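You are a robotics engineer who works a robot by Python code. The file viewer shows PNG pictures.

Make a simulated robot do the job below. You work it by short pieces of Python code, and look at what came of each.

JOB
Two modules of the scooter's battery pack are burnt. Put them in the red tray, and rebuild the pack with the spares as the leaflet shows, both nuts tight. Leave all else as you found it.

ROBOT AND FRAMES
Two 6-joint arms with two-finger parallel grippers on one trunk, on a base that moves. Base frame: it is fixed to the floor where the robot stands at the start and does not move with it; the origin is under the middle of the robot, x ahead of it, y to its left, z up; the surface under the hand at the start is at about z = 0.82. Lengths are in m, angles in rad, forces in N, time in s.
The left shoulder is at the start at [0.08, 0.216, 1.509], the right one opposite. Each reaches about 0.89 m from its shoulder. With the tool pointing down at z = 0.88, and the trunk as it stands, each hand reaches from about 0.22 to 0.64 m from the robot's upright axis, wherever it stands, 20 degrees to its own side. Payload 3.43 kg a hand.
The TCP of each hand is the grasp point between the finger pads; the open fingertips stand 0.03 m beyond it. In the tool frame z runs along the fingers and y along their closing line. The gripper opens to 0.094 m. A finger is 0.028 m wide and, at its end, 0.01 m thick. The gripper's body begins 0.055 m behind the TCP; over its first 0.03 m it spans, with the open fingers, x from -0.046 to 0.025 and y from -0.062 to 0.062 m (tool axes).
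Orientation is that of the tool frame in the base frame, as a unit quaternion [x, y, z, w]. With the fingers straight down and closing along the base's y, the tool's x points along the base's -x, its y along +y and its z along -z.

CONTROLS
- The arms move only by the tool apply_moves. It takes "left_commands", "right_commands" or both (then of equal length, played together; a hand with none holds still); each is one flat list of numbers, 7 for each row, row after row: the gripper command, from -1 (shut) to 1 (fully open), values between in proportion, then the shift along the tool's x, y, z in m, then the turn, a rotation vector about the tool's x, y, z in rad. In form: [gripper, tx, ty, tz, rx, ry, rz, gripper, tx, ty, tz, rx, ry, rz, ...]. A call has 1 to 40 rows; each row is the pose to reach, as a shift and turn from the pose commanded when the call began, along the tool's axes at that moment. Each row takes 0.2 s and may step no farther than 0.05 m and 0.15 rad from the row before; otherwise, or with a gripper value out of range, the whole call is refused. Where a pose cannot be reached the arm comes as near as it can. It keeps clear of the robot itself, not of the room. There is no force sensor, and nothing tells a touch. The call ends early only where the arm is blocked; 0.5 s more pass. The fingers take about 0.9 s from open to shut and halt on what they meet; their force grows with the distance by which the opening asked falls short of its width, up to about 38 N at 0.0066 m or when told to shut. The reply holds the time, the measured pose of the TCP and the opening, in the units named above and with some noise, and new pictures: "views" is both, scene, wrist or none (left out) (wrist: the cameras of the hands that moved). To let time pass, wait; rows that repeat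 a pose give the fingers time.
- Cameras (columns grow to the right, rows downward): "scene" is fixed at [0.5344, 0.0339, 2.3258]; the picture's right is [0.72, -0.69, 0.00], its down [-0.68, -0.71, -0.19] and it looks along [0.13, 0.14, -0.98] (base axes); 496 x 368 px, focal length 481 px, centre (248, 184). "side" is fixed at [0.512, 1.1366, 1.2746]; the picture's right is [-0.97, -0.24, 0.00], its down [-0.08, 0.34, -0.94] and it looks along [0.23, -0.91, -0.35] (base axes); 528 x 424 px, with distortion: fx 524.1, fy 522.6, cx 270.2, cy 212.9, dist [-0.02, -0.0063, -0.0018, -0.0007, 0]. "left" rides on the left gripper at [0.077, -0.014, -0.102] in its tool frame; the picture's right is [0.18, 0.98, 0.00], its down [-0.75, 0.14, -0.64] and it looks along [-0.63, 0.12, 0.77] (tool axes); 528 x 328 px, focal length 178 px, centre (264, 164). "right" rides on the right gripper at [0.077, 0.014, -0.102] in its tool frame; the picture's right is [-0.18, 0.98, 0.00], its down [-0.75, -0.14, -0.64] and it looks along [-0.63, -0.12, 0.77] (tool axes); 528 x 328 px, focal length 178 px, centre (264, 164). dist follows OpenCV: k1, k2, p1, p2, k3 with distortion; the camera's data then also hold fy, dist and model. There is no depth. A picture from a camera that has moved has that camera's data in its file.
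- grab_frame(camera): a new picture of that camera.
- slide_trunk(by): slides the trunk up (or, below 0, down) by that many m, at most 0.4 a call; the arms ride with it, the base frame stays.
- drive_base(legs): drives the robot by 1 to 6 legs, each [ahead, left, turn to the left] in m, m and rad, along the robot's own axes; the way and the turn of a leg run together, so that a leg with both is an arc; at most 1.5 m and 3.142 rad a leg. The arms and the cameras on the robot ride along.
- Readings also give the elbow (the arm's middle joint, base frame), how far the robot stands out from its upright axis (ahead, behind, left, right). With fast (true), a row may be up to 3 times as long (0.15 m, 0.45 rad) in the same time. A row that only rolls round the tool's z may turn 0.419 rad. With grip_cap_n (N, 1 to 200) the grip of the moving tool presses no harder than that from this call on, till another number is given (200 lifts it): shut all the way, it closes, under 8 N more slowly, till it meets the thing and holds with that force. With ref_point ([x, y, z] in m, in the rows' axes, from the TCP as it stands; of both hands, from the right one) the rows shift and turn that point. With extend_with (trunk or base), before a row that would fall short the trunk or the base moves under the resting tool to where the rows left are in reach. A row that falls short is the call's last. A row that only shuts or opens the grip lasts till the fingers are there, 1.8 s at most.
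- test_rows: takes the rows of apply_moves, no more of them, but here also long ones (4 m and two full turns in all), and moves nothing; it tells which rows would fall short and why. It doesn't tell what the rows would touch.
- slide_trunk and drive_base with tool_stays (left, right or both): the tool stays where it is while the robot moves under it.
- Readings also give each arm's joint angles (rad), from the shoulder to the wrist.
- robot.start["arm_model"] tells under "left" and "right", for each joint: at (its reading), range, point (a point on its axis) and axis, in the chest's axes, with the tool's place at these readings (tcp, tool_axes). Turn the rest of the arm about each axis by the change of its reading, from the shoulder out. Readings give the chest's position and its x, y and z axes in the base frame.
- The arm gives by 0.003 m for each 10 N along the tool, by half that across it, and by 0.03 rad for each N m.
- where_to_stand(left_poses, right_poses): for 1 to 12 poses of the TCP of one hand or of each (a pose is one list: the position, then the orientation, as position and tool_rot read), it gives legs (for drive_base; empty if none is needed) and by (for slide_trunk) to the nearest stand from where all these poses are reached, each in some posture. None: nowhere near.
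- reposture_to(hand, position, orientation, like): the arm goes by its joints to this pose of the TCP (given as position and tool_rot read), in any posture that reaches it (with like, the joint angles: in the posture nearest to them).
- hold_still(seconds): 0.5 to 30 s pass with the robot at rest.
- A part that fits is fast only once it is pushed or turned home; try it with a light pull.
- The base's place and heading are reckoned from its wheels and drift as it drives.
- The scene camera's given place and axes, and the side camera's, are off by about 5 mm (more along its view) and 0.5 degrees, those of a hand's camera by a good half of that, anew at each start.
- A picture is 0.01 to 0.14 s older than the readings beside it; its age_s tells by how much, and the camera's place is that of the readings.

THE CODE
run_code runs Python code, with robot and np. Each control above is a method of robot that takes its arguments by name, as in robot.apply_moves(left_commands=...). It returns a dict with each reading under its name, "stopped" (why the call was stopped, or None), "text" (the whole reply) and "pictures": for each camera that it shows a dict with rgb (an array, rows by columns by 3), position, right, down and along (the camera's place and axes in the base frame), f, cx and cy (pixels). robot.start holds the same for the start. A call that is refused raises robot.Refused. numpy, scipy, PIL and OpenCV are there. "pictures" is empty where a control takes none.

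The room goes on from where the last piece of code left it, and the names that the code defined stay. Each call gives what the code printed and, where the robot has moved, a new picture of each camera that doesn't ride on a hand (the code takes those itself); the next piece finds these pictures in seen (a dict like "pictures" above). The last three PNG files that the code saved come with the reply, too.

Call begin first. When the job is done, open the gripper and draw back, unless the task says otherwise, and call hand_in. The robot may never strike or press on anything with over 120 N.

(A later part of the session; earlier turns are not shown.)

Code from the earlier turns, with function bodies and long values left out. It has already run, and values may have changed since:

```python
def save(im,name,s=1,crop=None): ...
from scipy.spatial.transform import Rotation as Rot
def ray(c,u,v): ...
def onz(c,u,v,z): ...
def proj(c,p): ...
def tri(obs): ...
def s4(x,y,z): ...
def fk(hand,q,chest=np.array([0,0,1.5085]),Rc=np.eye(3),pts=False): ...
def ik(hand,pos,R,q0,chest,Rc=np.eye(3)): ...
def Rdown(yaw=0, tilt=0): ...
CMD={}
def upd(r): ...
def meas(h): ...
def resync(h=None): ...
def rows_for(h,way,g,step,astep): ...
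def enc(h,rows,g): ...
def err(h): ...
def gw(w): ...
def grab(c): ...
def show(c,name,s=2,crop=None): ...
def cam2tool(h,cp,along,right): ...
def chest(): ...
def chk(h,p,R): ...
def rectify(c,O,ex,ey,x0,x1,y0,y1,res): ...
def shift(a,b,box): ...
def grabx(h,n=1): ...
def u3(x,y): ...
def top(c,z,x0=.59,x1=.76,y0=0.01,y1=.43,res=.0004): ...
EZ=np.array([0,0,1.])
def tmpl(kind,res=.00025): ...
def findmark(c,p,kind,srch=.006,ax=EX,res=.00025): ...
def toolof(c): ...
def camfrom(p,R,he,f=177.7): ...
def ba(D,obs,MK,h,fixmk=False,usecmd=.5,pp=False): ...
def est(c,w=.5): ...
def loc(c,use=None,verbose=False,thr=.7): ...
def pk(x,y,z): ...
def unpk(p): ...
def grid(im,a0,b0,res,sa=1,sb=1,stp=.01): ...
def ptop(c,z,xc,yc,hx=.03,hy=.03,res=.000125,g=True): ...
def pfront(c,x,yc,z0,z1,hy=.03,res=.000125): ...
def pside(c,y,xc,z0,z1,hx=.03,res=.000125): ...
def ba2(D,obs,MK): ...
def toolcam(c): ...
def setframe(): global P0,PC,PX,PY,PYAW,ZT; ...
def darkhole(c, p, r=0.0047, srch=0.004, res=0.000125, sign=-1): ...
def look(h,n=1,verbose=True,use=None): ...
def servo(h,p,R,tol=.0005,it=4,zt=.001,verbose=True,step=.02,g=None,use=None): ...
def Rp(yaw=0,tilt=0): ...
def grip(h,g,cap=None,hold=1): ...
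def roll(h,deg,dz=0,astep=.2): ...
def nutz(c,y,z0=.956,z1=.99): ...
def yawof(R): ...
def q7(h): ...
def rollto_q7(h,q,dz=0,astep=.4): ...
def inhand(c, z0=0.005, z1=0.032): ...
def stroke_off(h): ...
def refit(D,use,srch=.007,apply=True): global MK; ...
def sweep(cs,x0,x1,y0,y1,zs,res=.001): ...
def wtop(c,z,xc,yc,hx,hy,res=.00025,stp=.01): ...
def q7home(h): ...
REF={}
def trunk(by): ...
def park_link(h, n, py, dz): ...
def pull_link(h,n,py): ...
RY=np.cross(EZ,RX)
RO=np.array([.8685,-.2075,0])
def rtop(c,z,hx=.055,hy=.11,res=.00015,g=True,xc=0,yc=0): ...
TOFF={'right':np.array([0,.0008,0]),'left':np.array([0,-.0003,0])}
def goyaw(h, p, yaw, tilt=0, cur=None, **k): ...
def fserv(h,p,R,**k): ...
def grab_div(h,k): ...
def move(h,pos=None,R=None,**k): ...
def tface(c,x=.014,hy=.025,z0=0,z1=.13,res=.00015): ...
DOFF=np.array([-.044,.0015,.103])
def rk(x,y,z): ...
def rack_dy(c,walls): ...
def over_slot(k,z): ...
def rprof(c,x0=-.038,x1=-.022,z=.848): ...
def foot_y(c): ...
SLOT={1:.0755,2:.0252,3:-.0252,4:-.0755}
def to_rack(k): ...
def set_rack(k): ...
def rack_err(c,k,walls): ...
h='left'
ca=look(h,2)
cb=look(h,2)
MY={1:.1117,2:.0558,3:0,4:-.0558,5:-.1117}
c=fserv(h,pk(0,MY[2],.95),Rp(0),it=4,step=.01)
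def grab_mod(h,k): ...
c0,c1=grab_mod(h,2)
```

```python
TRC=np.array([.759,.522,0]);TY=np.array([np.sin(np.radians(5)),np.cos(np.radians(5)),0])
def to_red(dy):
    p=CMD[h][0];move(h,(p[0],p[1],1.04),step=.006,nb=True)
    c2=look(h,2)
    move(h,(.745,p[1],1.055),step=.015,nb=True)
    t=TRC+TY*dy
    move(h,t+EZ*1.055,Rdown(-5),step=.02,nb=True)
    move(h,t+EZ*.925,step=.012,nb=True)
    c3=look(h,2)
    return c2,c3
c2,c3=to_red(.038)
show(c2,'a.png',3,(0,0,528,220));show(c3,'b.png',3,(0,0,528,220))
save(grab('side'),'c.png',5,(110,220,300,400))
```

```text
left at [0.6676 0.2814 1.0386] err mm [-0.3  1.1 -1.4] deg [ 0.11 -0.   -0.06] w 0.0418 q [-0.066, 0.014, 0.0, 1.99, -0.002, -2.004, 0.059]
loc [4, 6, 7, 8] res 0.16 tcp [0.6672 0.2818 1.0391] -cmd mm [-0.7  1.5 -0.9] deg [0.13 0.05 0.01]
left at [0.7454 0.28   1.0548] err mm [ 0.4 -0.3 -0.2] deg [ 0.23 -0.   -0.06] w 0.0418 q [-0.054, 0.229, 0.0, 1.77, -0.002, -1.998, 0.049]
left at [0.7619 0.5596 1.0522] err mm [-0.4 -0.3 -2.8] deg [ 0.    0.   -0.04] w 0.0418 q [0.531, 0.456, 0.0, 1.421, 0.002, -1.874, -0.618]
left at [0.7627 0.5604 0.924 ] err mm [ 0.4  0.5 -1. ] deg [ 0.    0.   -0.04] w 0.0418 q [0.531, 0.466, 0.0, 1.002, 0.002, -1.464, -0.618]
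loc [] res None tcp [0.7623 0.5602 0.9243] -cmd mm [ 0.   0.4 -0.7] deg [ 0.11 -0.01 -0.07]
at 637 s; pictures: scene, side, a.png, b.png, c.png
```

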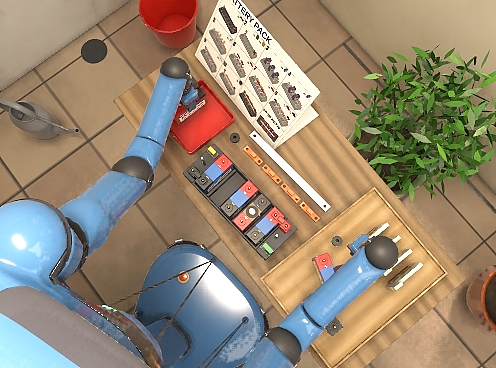

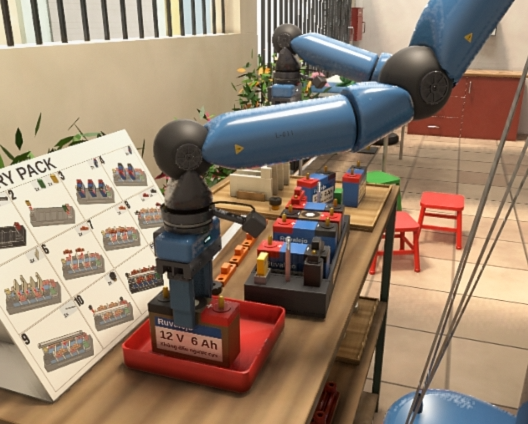

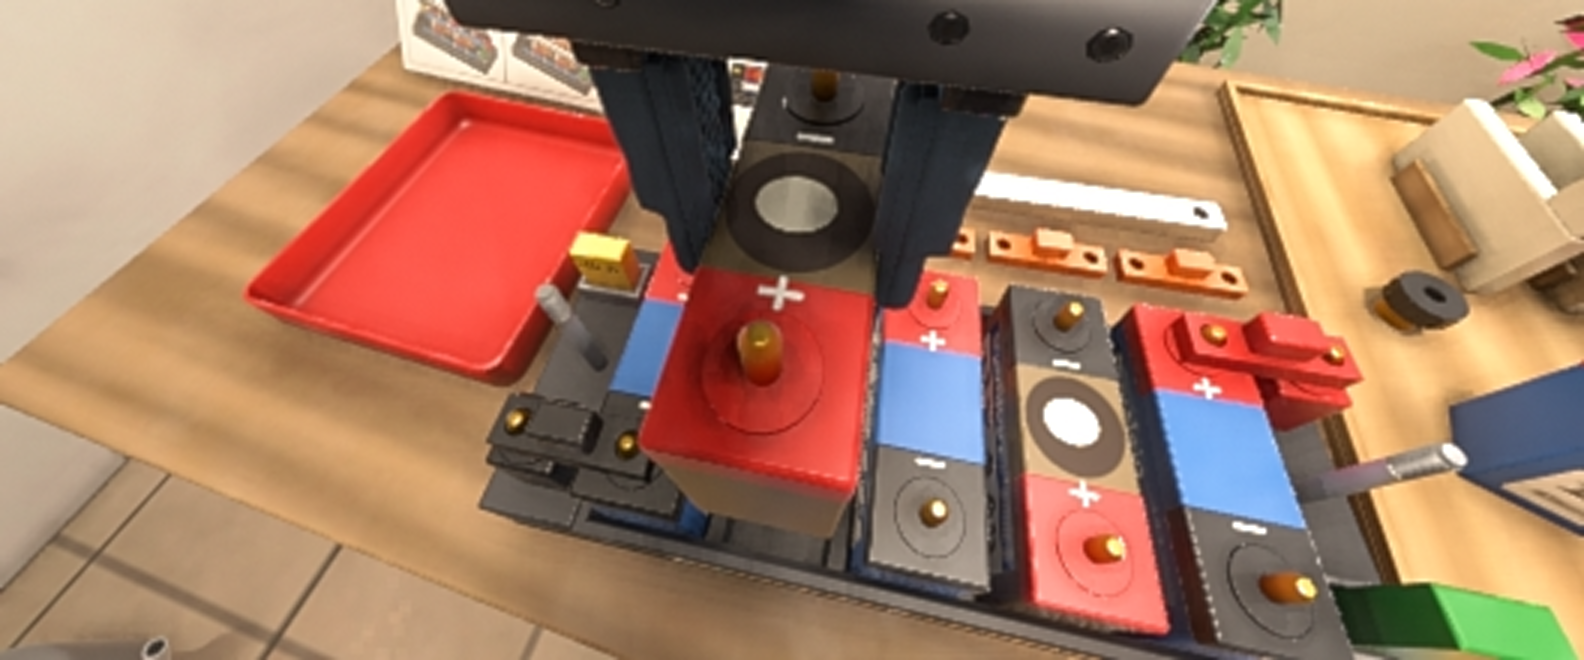

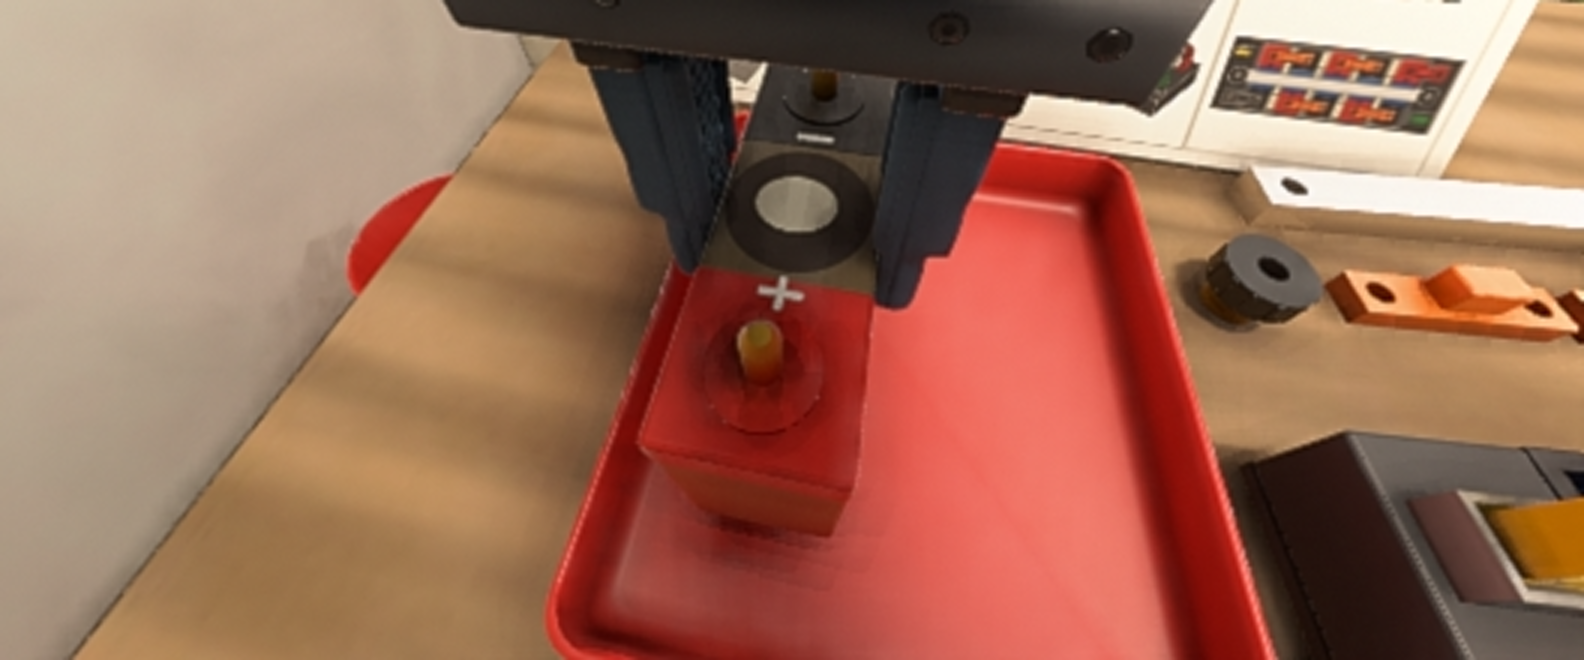

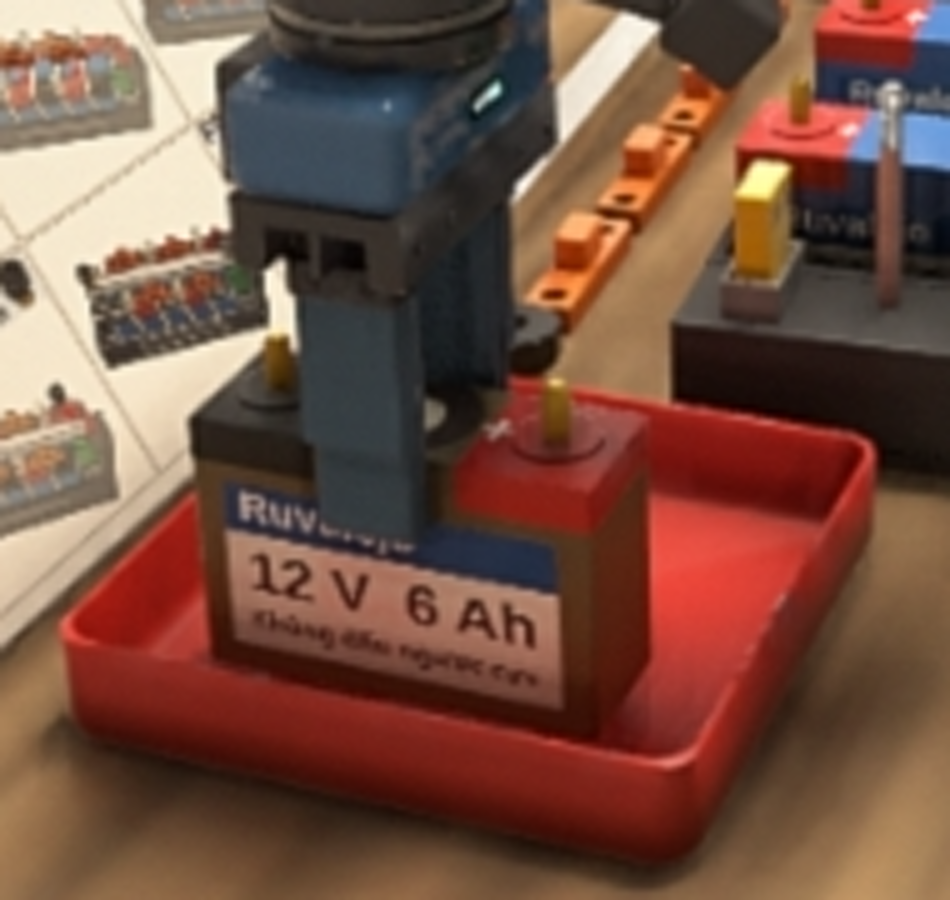

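```python
for z in (.915,.912,.909,.907):
    p=CMD[h][0];move(h,(p[0],p[1],z),step=.002)
    if err(h)[0][2]>.002:break
ca=look(h,2)
grip(h,gw(.056))
cb=look(h,2)
def modpose(c,z0=.009):
    # marks of a held module in the tool frame (plus mark on the camera's side)
    cc=toolcam(c);o=[]
    for s,kd in ((1,'+'),(-1,'-')):
        r=findmark(cc,np.array([s*.0244,0,z0]),kd,.005);o.append(None if r is None else (np.round(r[2]*1e3,1),round(float(r[1]),2)))
    return o
print(modpose(c0),modpose(ca),modpose(cb))
move(h,d=EZ*.07,step=.012)
```

```text
left at [0.7614 0.5601 0.9147] err mm [-0.9  0.2 -0.3] deg [ 0.    0.   -0.04] w 0.0418 q [0.532, 0.475, 0.0, 0.958, 0.002, -1.431, -0.62]
left at [0.7617 0.5613 0.9127] err mm [-0.6  1.4  0.7] deg [ 0.11 -0.12  0.07] w 0.0418 q [0.531, 0.476, 0.0, 0.948, 0.0, -1.422, -0.618]
left at [0.7617 0.5613 0.9127] err mm [-0.6  1.4  3.7] deg [ 0.11 -0.12  0.07] w 0.0418 q [0.531, 0.478, 0.0, 0.942, 0.0, -1.421, -0.618]
loc [] res None tcp [0.762  0.5607 0.9108] -cmd mm [-0.3  0.8  1.8] deg [ 0.09 -0.04 -0.06]
loc [] res None tcp [0.7619 0.5603 0.9082] -cmd mm [-0.4  0.5 -0.8] deg [ 0.09  0.03 -0.06]
[(array([24.1, -0.3,  9. ]), 0.93), (array([-24.6,  -0.4,   9. ]), 0.93)] [(array([24.1, -0.3,  9. ]), 0.92), (array([-24.6,  -0.4,   9. ]), 0.94)] [(array([21.7,  0.8,  9. ]), 0.94), (array([-29.2,   0.8,   9. ]), 0.95)]
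left at [0.7632 0.5612 0.9791] err mm [0.9 1.3 0.1] deg [ 0.1  -0.23  0.07] w 0.0558 q [0.532, 0.443, 0.0, 1.211, 0.0, -1.651, -0.62]
at 643 s; pictures: scene, side
```

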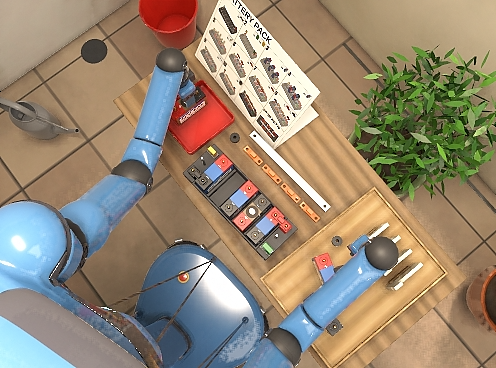

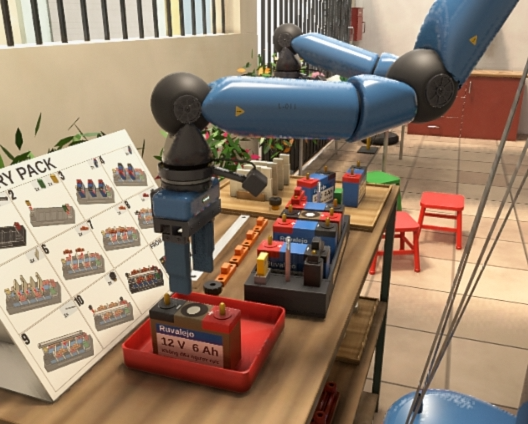

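```python
move(h,(.745,.5,1.02),Rp(0),quiet=True)
move(h,pk(0.03,MY[2],1.0),Rp(0),g=gw(.046),quiet=True);cs=look(h,2);show(cs,'c.png',3,(0,0,528,220))
USE=[0,1,4,5,8,9]
c=fserv(h,pk(0,MY[4],.99),Rp(0),it=1)
c=fserv(h,pk(0,MY[4],.95),Rp(0),it=4,step=.01)
c0,c1=grab_mod(h,4);print(modpose(c0),modpose(c1))
assert c1['p'][2]-c0['p'][2]>.008
c2,c3=to_red(-.038)
show(c2,'a.png',3,(0,0,528,220));show(c3,'b.png',3,(0,0,528,220))
```

```text
loc [0, 1, 4, 6, 7, 8] res 0.19 tcp [0.6958 0.2837 1.0013] -cmd mm [-1.5  2.5  1.2] deg [ 0.43 -0.02  0.03]
  servo 3 marks, err mm [-0.3 -1.9 -0.5] deg [ 0.37 -0.06  0.01]
  servo 3 marks, err mm [ 0.   0.9 -0.4] deg [ 0.29 -0.06  0.05]
  servo 3 marks, err mm [-1.   0.4 -1.1] deg [ 0.38 -0.02  0.08]
  servo 3 marks, err mm [-0.1  1.   0. ] deg [ 0.37 -0.03  0.1 ]
  servo 3 marks, err mm [ 0.1 -0.1 -0.3] deg [ 0.31 -0.06  0.02]
  servo 3 marks, err mm [-0.9  1.5 -0.1] deg [ 0.36 -0.06  0.08]
  servo 3 marks, err mm [ 0.2  0.7 -0.9] deg [ 0.34 -0.05  0.06]
  servo 3 marks, err mm [ 1.2 -0.2 -0.1] deg [ 0.36 -0.08  0.06]
  servo 3 marks, err mm [ 0.1  0.7 -0.6] deg [ 0.33 -0.04  0.06]
w 0.0419
loc [0, 5, 8] res 0.07 tcp [0.6659 0.1701 0.9202] -cmd mm [-0.6  0.1 -0.8] deg [ 0.38 -0.04  0.03]
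left at [0.6673 0.1706 0.9308] err mm [ 0.8  0.7 -5.2] deg [ 0.23 -0.   -0.06] w 0.0419 q [-0.37, 0.035, 0.0, 1.627, -0.003, -1.662, 0.365]
loc [0, 5, 8] res 0.08 tcp [0.6661 0.1716 0.9321] -cmd mm [-0.4  1.7 -3.9] deg [ 0.26 -0.    0.08]
[(array([23.6, -0.2,  9. ]), 0.91), (array([-25.2,  -0.3,   9. ]), 0.94)] [(array([23.6, -0.2,  9. ]), 0.92), (array([-25.2,  -0.3,   9. ]), 0.93)]
left at [0.6679 0.172  1.0386] err mm [ 1.4  2.1 -1.4] deg [ 0.11 -0.   -0.06] w 0.0419 q [-0.367, 0.073, 0.0, 1.922, -0.002, -1.995, 0.361]
loc [0, 8] res 0.03 tcp [0.6657 0.1723 1.0397] -cmd mm [-0.8  2.4 -0.3] deg [0.19 0.05 0.02]
left at [0.7453 0.1729 1.0537] err mm [ 0.3  3.  -1.3] deg [ 0.11 -0.   -0.06] w 0.0419 q [-0.304, 0.281, 0.0, 1.696, -0.002, -1.977, 0.297]
left at [0.7574 0.4839 1.055 ] err mm [ 1.7 -0.2  0. ] deg [ 0.11 -0.12  0.41] w 0.0419 q [0.396, 0.351, 0.0, 1.595, 0.0, -1.943, -0.475]
left at [0.757  0.4848 0.9235] err mm [ 1.3  0.7 -1.5] deg [ 0.11 -0.12  0.41] w 0.0419 q [0.396, 0.328, 0.0, 1.213, 0.0, -1.539, -0.475]
loc [] res None tcp [0.7563 0.4844 0.9243] -cmd mm [ 0.6  0.2 -0.7] deg [ 0.04 -0.06  0.13]
at 670 s; pictures: scene, side, c.png, a.png, b.png
```

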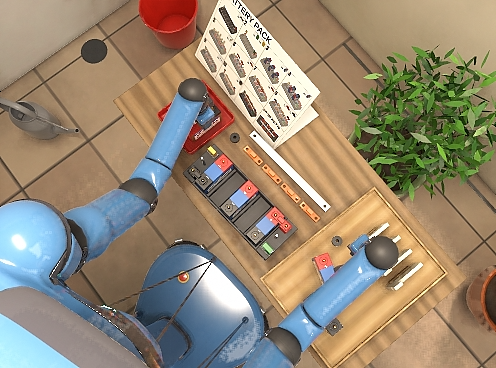

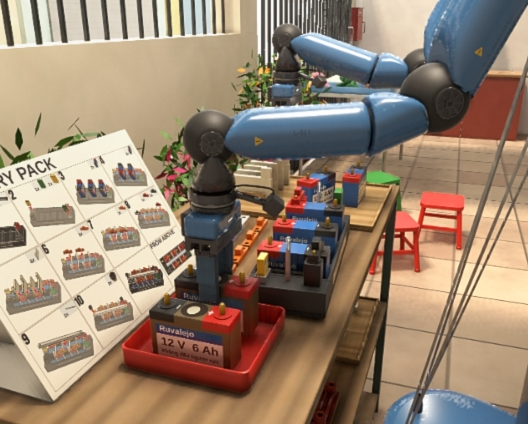

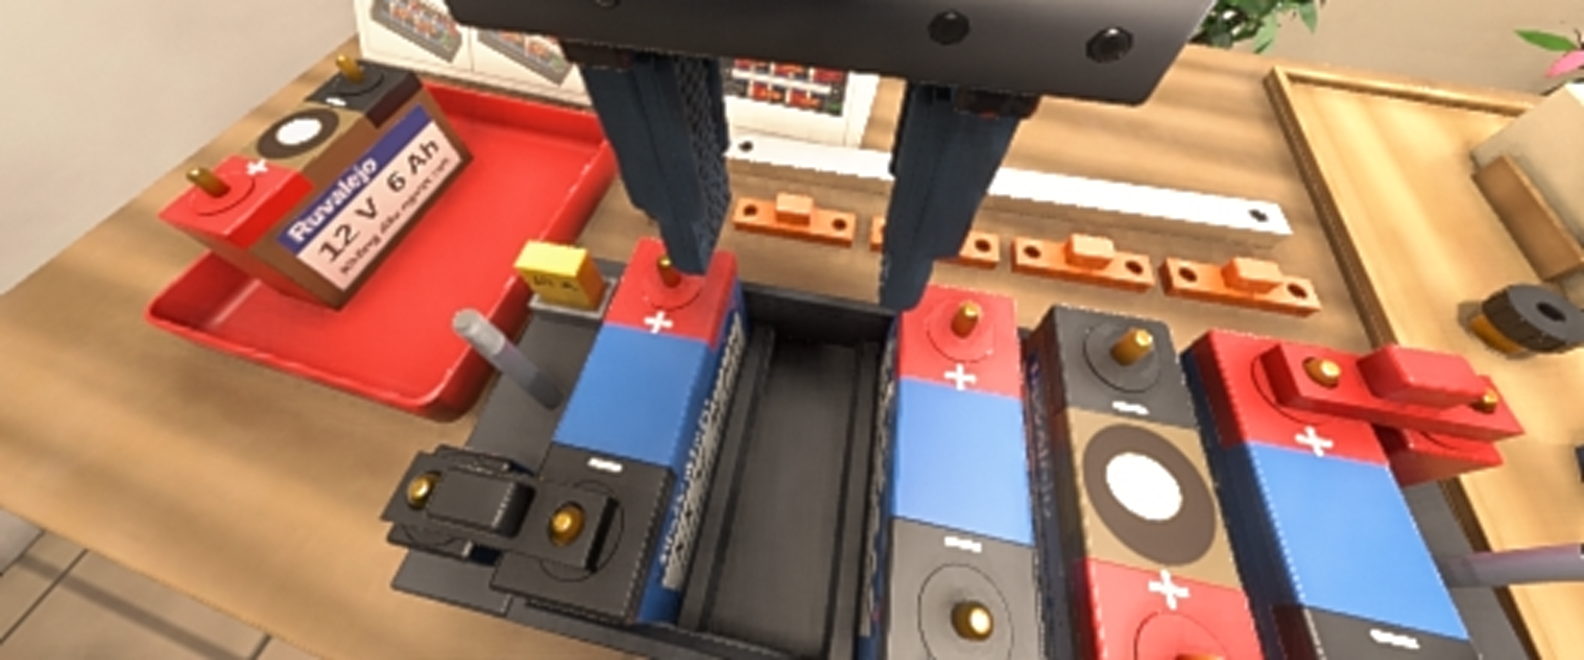

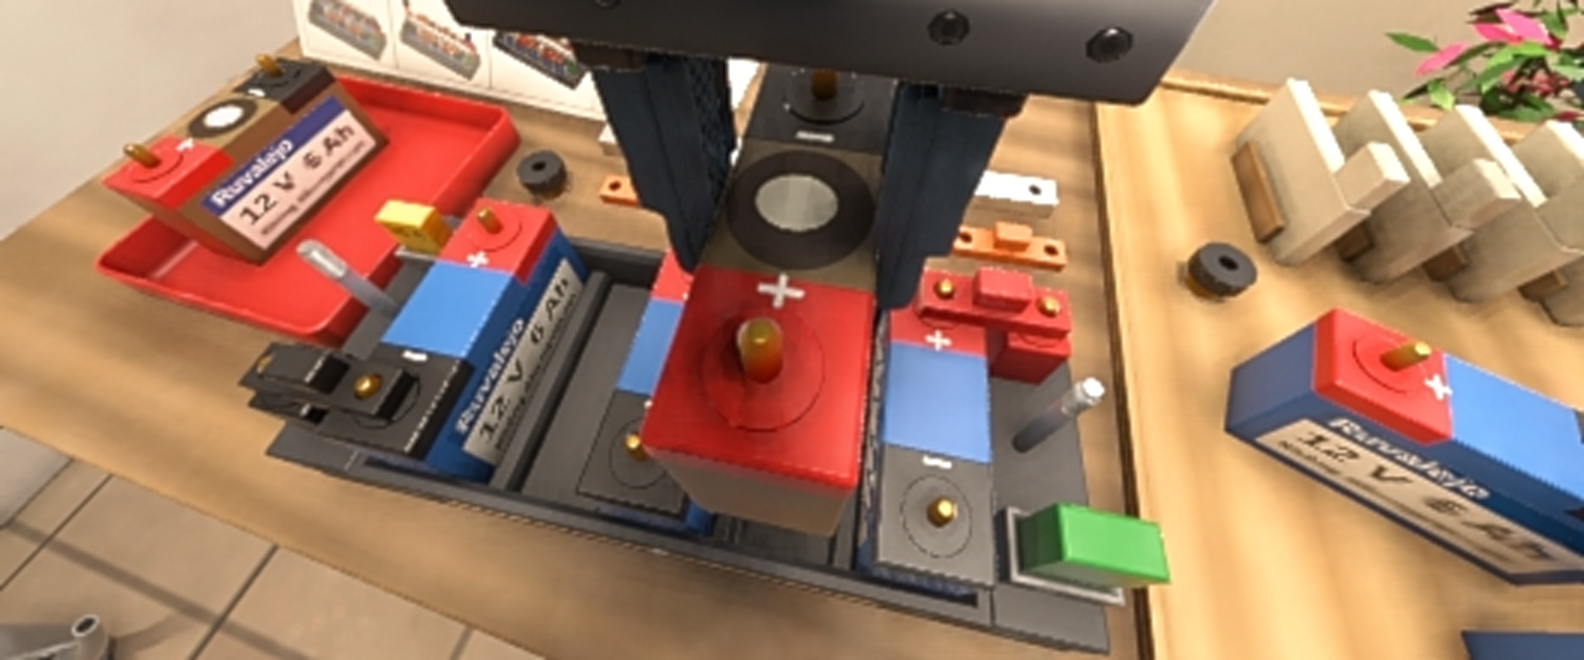

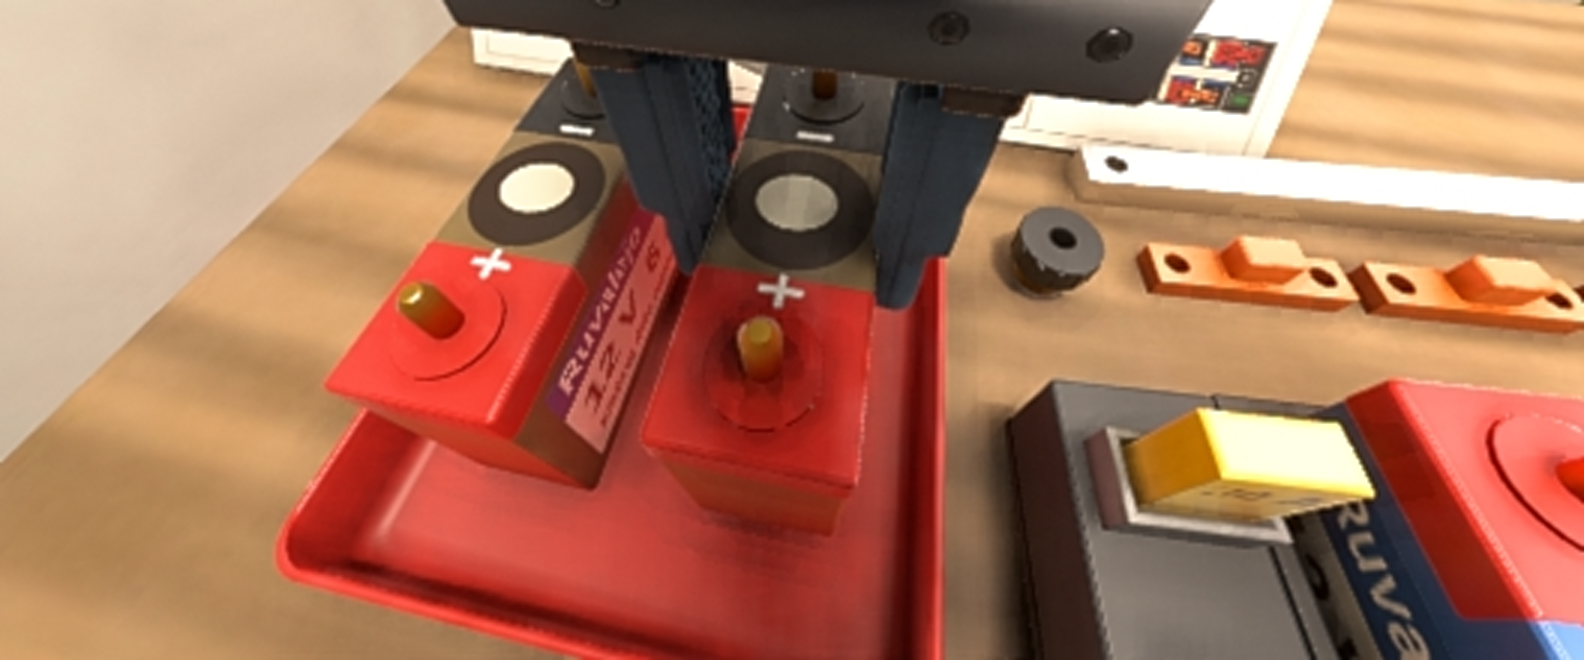

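```python
p=CMD[h][0];move(h,(p[0],p[1],.9115),step=.002)
grip(h,gw(.054))
move(h,d=EZ*.1,step=.012)
move('left',(.48,.60,1.02),Rdown(0),quiet=True)
h='right'
def sparepose(c,pc,yaw,z=.903,srch=.008):
    a=np.array([np.cos(np.radians(yaw)),np.sin(np.radians(yaw)),0]);pc=np.array([pc[0],pc[1],z])
    A=findmark(c,pc-a*.0244,'+',srch,ax=a);B=findmark(c,pc+a*.0244,'-',srch,ax=a)
    v=B[2]-A[2];L=np.linalg.norm(v)
    print('spare',(A[2]+B[2])/2,'yaw',round(np.degrees(np.arctan2(v[1],v[0])),2),'L',round(L*1e3,1),'sc',round(float(A[1]),2),round(float(B[1]),2))
    return (A[2]+B[2])/2,np.degrees(np.arctan2(v[1],v[0]))
goyaw(h,(.70,-.1175,1.0),-113,g=gw(.07))
c=look(h,2);S1=sparepose(c,(.70,-.1175),-113)
save(wtop(c,.903,.66,-.16,.1,.12,.0003),'b.png')
move(h,S1[0]+EZ*.05-Rdown(S1[1])@TOFF[h],Rdown(S1[1]))
c=look(h,2);S1=sparepose(c,S1[0],S1[1],srch=.004)
show(c,'a.png',3,(0,0,528,220))
```

```text
left at [0.7562 0.4847 0.9139] err mm [0.5 0.6 2.4] deg [ 0.11 -0.    0.41] w 0.0419 q [0.394, 0.335, 0.0, 1.169, -0.003, -1.499, -0.475]
left at [0.7555 0.4837 1.0115] err mm [-0.2 -0.4  0. ] deg [ 0.22 -0.12 -0.16] w 0.0538 q [0.396, 0.323, 0.0, 1.494, -0.002, -1.813, -0.485]
right at [ 0.6998 -0.1187  0.9986] err mm [-0.2 -1.2 -1.4] deg [-0.06  0.1  -0.11] w 0.0695 q [-0.026, 0.073, 0.0, 1.791, 0.0, -1.866, 2.005]
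loc [] res None tcp [ 0.6992 -0.1177  0.9988] -cmd mm [-0.8 -0.1 -1.1] deg [ 0.02 -0.02 -0.04]
spare [ 0.6994 -0.1191  0.903 ] yaw -113.21 L 50.4 sc 0.81 0.8
right at [ 0.6984 -0.1205  0.9501] err mm [-0.3 -1.8 -2.9] deg [-0.06  0.1  -0.2 ] w 0.0695 q [-0.021, 0.054, 0.0, 1.658, 0.0, -1.716, 1.997]
loc [] res None tcp [ 0.6979 -0.1199  0.9506] -cmd mm [-0.8 -1.  -2.2] deg [ 0.02  0.05 -0.06]
spare [ 0.6988 -0.1197  0.903 ] yaw -113.4 L 51.3 sc 0.85 0.84
at 682 s; pictures: scene, side, b.png, a.png
```

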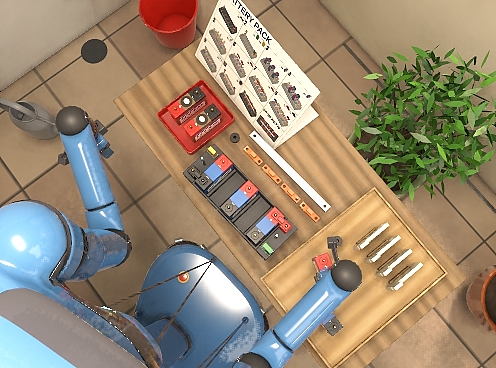

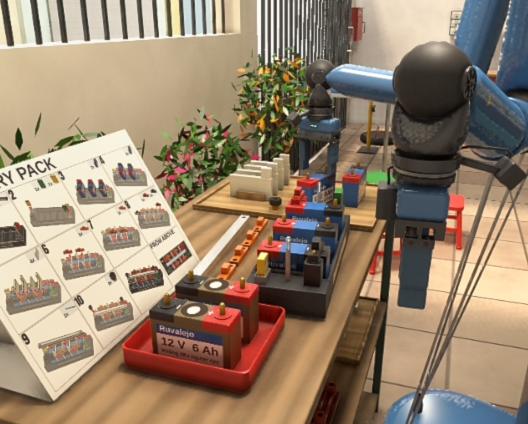

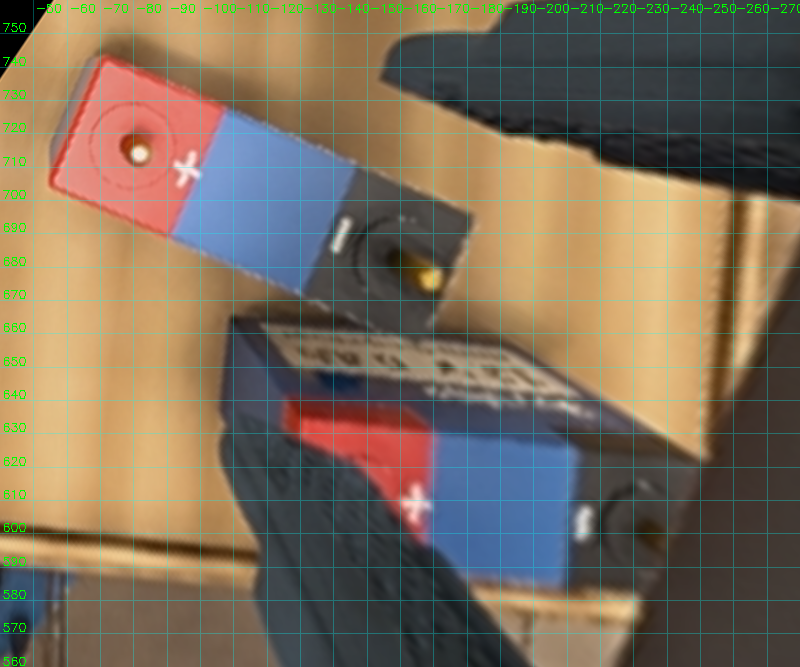

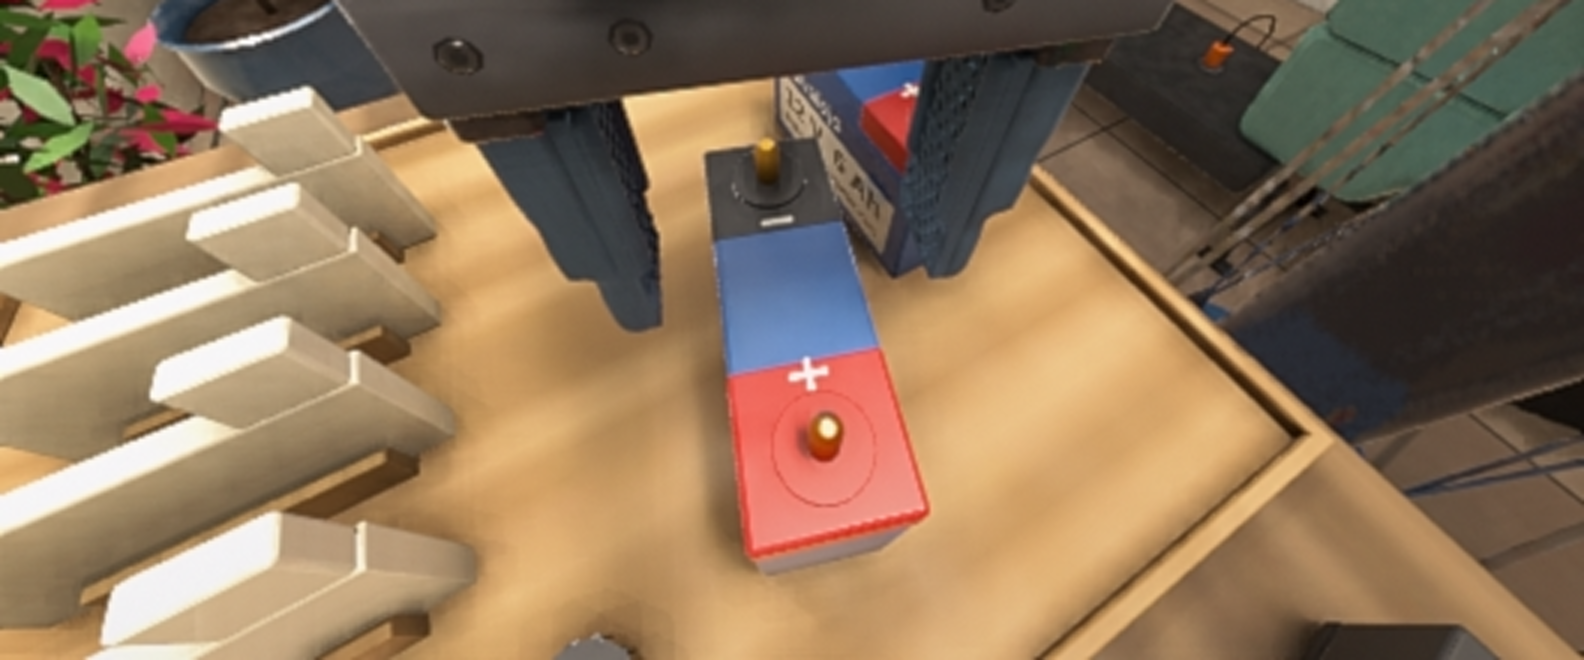

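```python
def modfit(c,z0=.009):
    # centre (x,y,z of its top) and yaw of a module in the tool frame, height from the marks' spacing
    cc=toolcam(c);z=z0
    for i in range(3):
        A=findmark(cc,np.array([.0244,0,z]),'+',.007);B=findmark(cc,np.array([-.0244,0,z]),'-',.007)
        L=np.linalg.norm(A[2]-B[2]);zc=cc['position'][2];z=zc+(z-zc)*.0488/L
    A=onz(cc,*A[0],z);B=onz(cc,*B[0],z);v=A-B
    return (A+B)/2,np.degrees(np.arctan2(v[1],v[0]))
def pick_spare(S,w0=.058):
    R=Rdown(S[1])
    move(h,S[0]+EZ*.045-R@TOFF[h],R,g=gw(w0),quiet=True,step=.012)
    for zt in (.03,.009,.009):
        c=look(h,2,verbose=False);m,a=modfit(c,c['p'][2]-S[0][2]);print('in tool',np.round(m*1e3,1),round(a,2))
        d=c['R']@(m-TOFF[h]-np.array([0,0,zt]))
        move(h,R=CMD[h][1]@Rot.from_euler('z',a*.8,degrees=True).as_matrix(),d=d,step=.005,quiet=True)
    w=grip(h,-1,cap=200);print('w',w);assert .036<w<.044
    c0=look(h,2,verbose=False);print('held',modfit(c0))
    move(h,d=EZ*.02,step=.004,quiet=True)
    p=CMD[h][0];move(h,(p[0],p[1],1.045),step=.012,nb=True)
    c1=look(h,2,verbose=False);print('held',modfit(c1));return c1
S1=sparepose(c,S1[0],S1[1],z=.9095,srch=.006)
c1=pick_spare(S1)
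show(c1,'a.png',3,(0,0,528,220))
```

```text
spare [ 0.7006 -0.1169  0.9095] yaw -113.4 L 49.1 sc 0.82 0.81
in tool [ 0.2  0.8 43.2] 0.03
in tool [-0.7  0.9 30.6] 0.0
in tool [1.  0.3 9.8] 0.07
w 0.0417
held (array([-0.0007,  0.0011,  0.009 ]), np.float64(0.04605402483963749))
right at [ 0.7013 -0.1151  1.0453] err mm [1.6 0.9 0.3] deg [-0.03  0.25  0.06] w 0.0417 q [-0.035, 0.112, 0.0, 1.894, -0.002, -2.009, 2.011]
held (array([-0.0006,  0.0011,  0.009 ]), np.float64(0.06369122361838894))
at 692 s; pictures: scene, side, a.png
```

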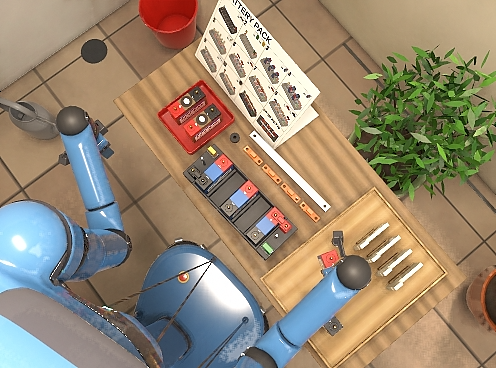

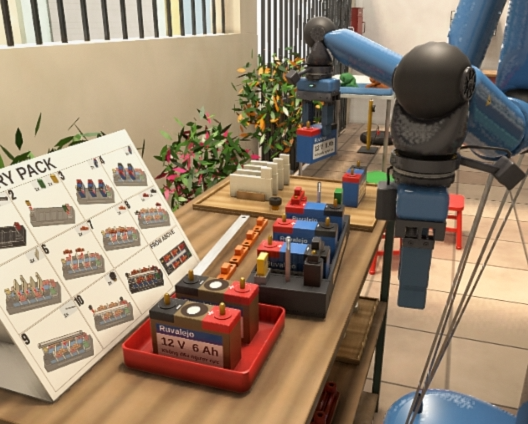

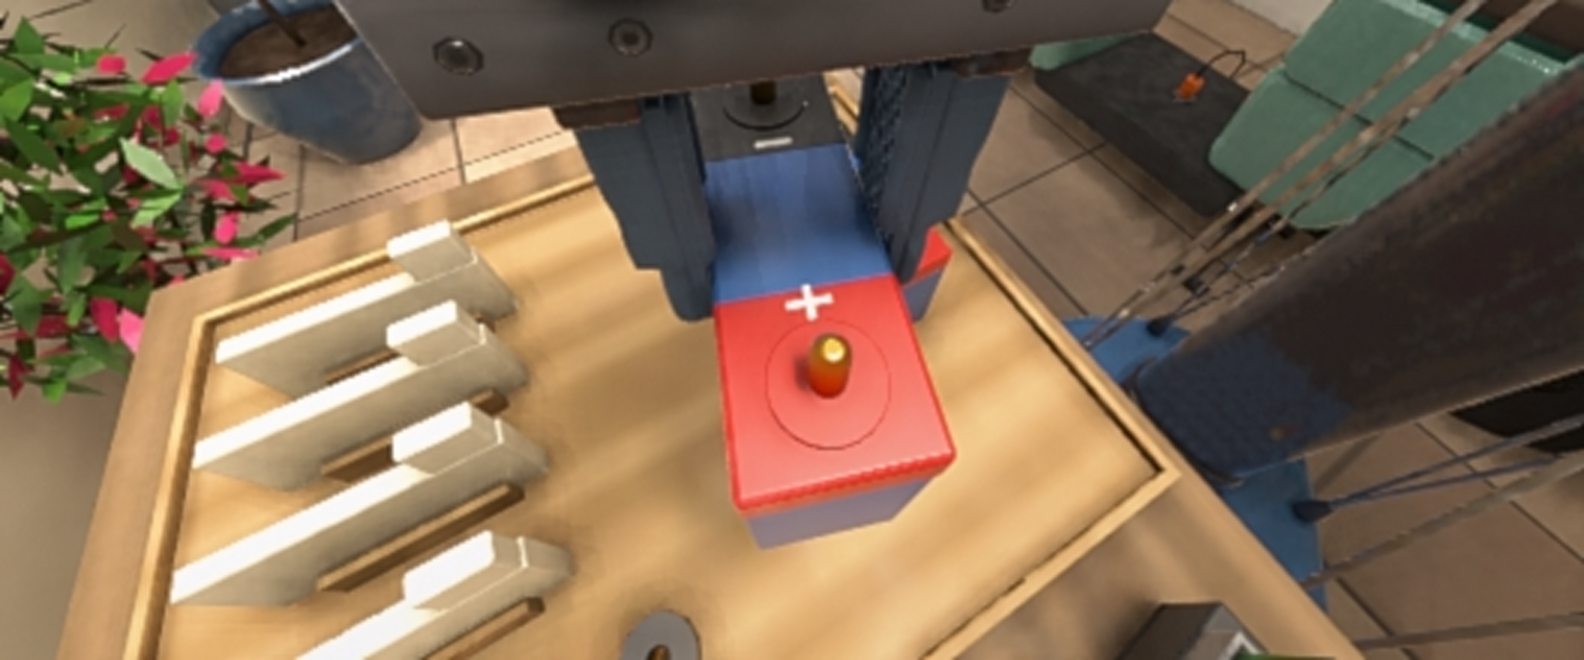

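```python
def over_mod(k,m):
    move(h,(.75,-.09,1.06),step=.015,nb=True,quiet=True)
    goyaw(h,(.76,.02,1.065),0,nb=True,step=.02,astep=.1,quiet=True)
    R=Rp(0);tg=lambda z:pk(0,MY[k],z)-R@np.array([m[0],m[1],0])
    move(h,tg(1.06),R,step=.02,nb=True,quiet=True)
    c=servo(h,tg(1.025),R,it=3,step=.01,zt=.002)
    ca=c
    c=servo(h,tg(.99),R,it=2,step=.005,zt=.002)
    c=servo(h,tg(.962),R,it=4,step=.005,zt=.002,tol=.0005)
    print(modfit(c))
    return ca,c,tg
m,a=modfit(c1)
ca,c,tg=over_mod(2,m)
show(ca,'a.png',3,(0,0,528,220));show(c,'b.png',3,(0,0,528,220))
save(np.hstack([ptop(cs,.86,0,.0558,.075,.04,.00015),ptop(c,.86,0,.0558,.075,.04,.00015)]),'c.png')
```

```text
servo 2 marks, err mm [-0.8 -1.1  0.4] deg [ 0.05  0.15 -0.05]
  servo 3 marks, err mm [ 0.5 -0.   1. ] deg [ 0.1   0.15 -0.08]
  servo 3 marks, err mm [ 0.4 -0.6  0. ] deg [ 0.09  0.14 -0.04]
  servo 3 marks, err mm [ 0.2  0.5 -0.8] deg [ 0.09  0.13 -0.05]
  servo 4 marks, err mm [-0.8  0.1  1.1] deg [ 0.14  0.16 -0.02]
  servo 4 marks, err mm [-1.  -0.4  0.5] deg [ 0.14  0.17 -0.03]
  servo 4 marks, err mm [ 0.2 -1.1 -0.7] deg [ 0.13  0.2  -0.02]
  servo 4 marks, err mm [-1.1 -0.7  1.5] deg [ 0.19  0.18 -0.02]
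  servo 4 marks, err mm [-0.1 -0.3 -0.9] deg [ 0.17  0.19 -0.01]
(array([-0.0006,  0.0011,  0.0089]), np.float64(0.1672012448274824))
at 709 s; pictures: scene, side, a.png, b.png, c.png
```

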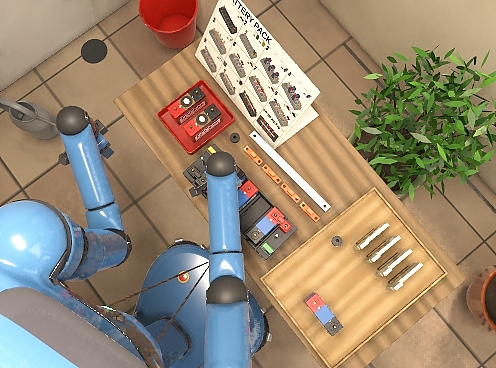

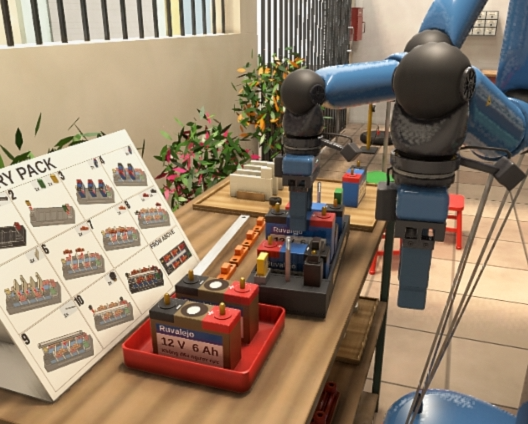

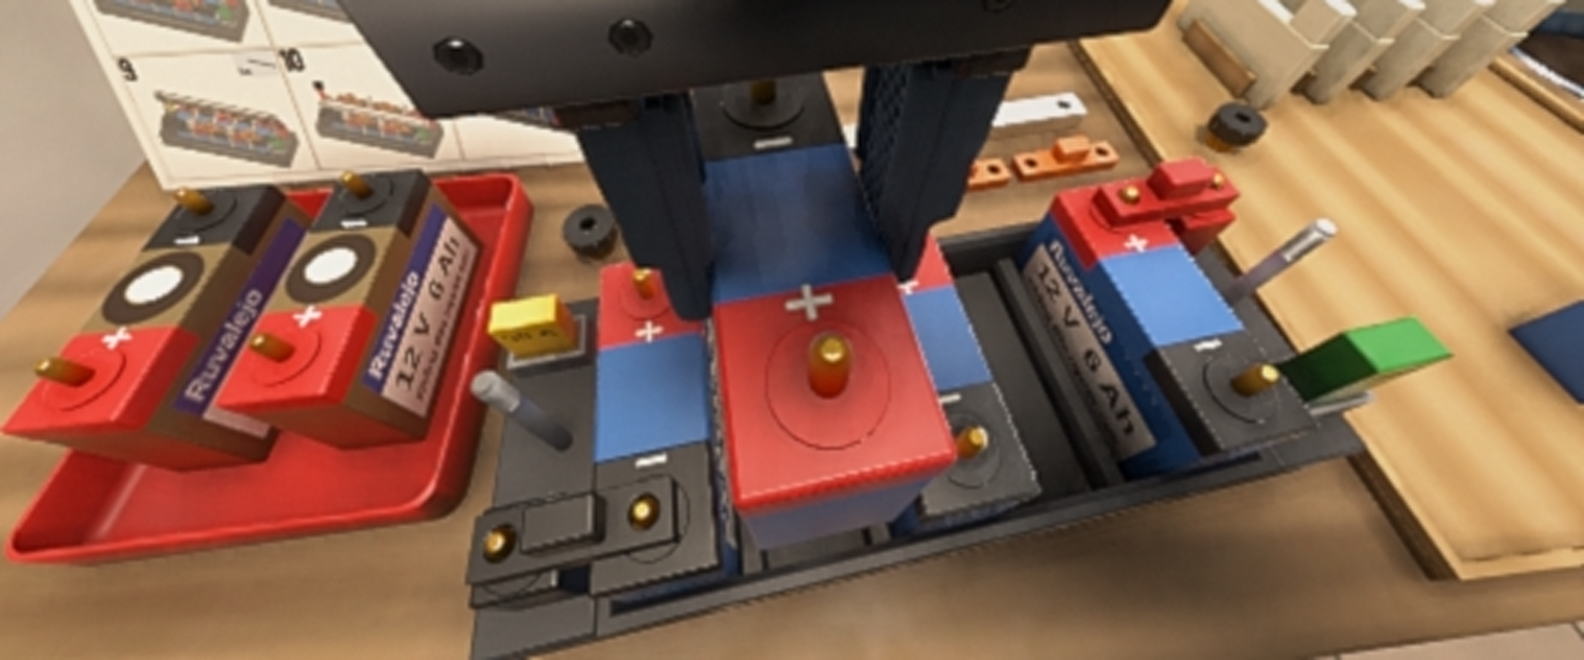

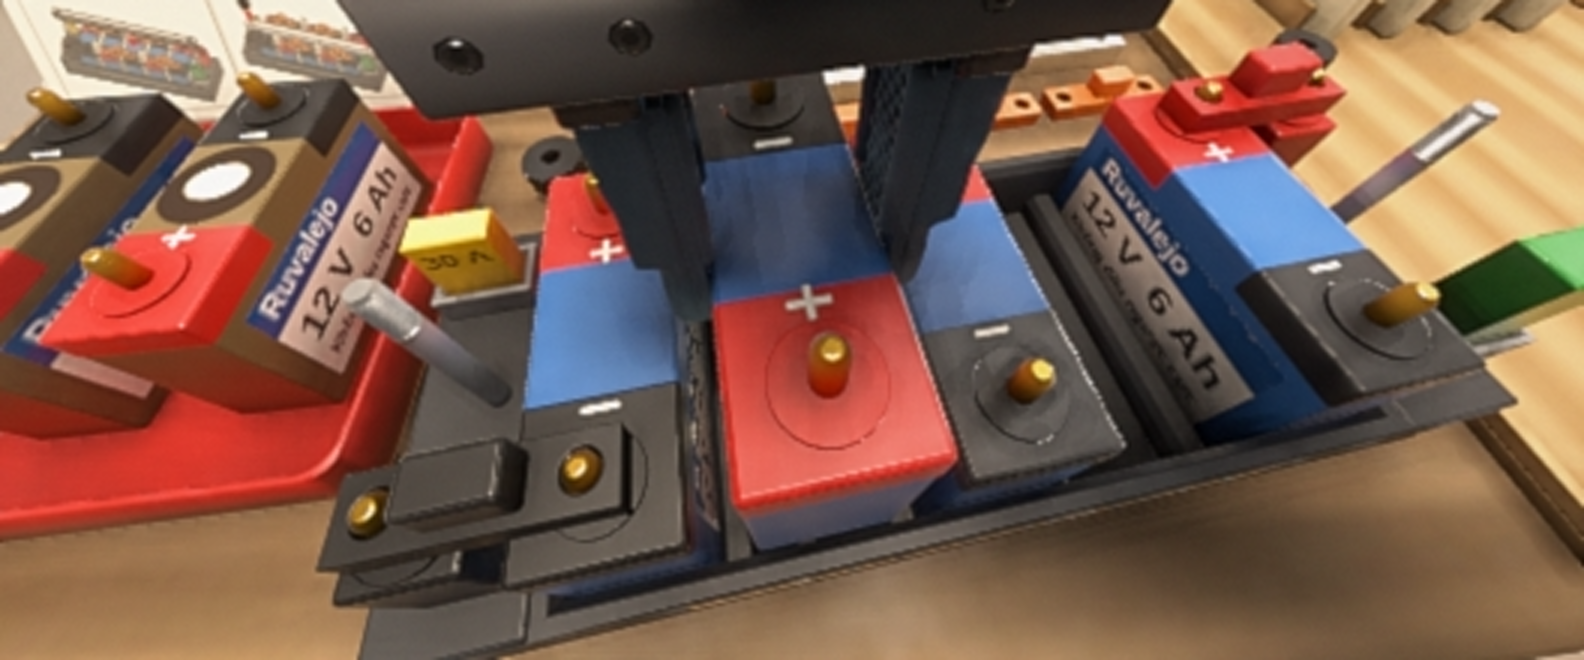

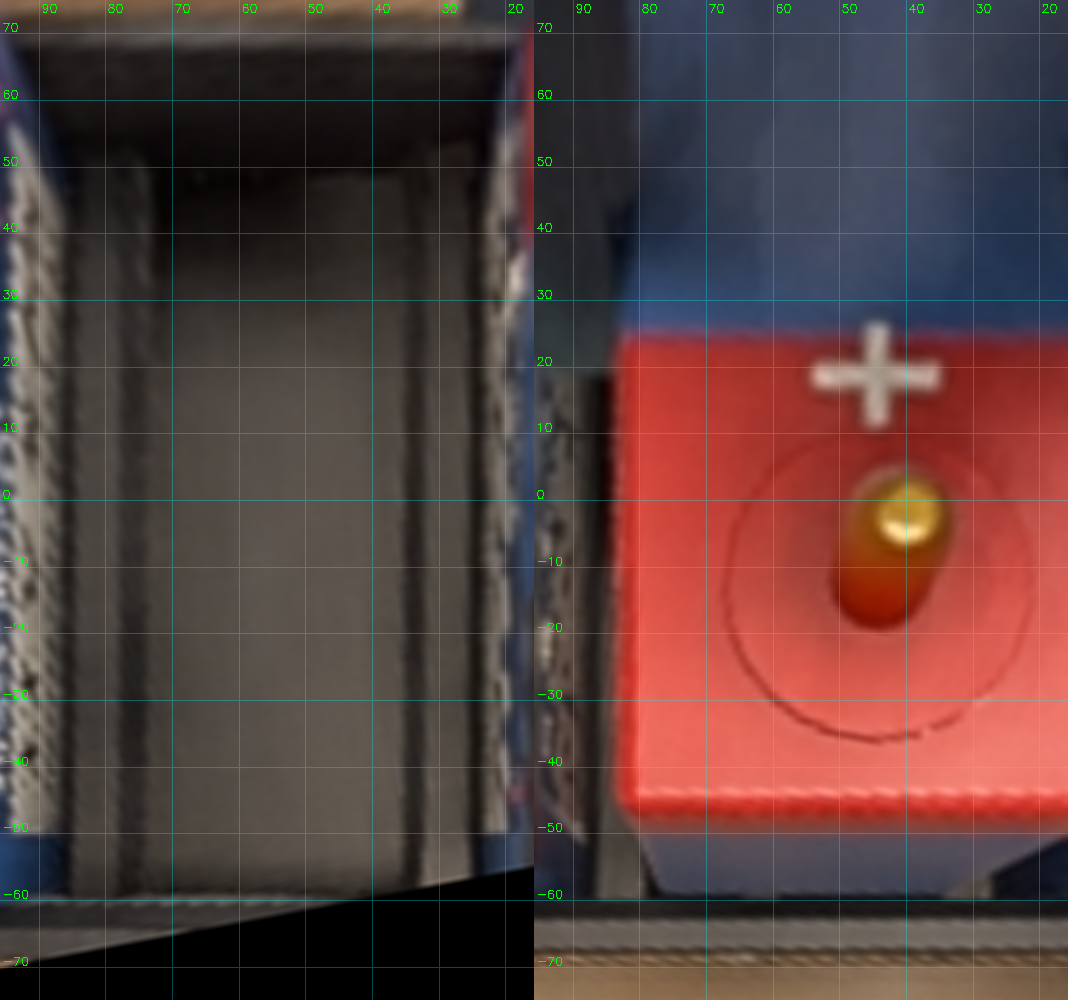

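```python
def sink(h,tg,zs,lim=.0035,gain=.7,step=.002):
    # go down by stages, keeping to the line; stop if the hand is held up
    c=look(h,verbose=False)
    for z in zs:
        e=tg(z)-c['p'];d=np.array([e[0]*gain,e[1]*gain,e[2]])
        move(h,d=d,step=step,quiet=True,nb=True);c=look(h,verbose=False)
        e=c['p']-tg(z);print('  z',z,c['n'],'marks, err mm',np.round(e*1e3,1),'meas-cmd',np.round(err(h)[0]*1e3,1),'deg',np.round(np.degrees(Rot.from_matrix(c['R']@CMD[h][1].T).as_rotvec()),2))
        if e[2]>lim: print('held up');break
    return c
c=sink(h,tg,[.952,.944,.936,.928,.9205])
print(modfit(c))
show(c,'a.png',3,(0,0,528,220))
```

```text
z 0.952 3 marks, err mm [0.8 0.6 0.6] meas-cmd [0.9 2.2 0.8] deg [ 0.02  0.19 -0.04]
  z 0.944 4 marks, err mm [ 0.9 -0.1  0.8] meas-cmd [ 0.7 -0.9  2.9] deg [ 0.18  0.23 -0.03]
  z 0.936 2 marks, err mm [-0.1  0.2  0.6] meas-cmd [-0.5 -0.4  2.3] deg [0.05 0.16 0.03]
  z 0.928 2 marks, err mm [ 0.  -0.  -0.3] meas-cmd [0.4 0.3 2.4] deg [0.07 0.16 0.02]
  z 0.9205 2 marks, err mm [-0.6  0.2  0.4] meas-cmd [-1.4  1.2  3.1] deg [ 0.   -0.02  0.06]
(array([-0.0006,  0.0011,  0.0089]), np.float64(0.1611351766468257))
at 716 s; pictures: scene, side, a.png
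```

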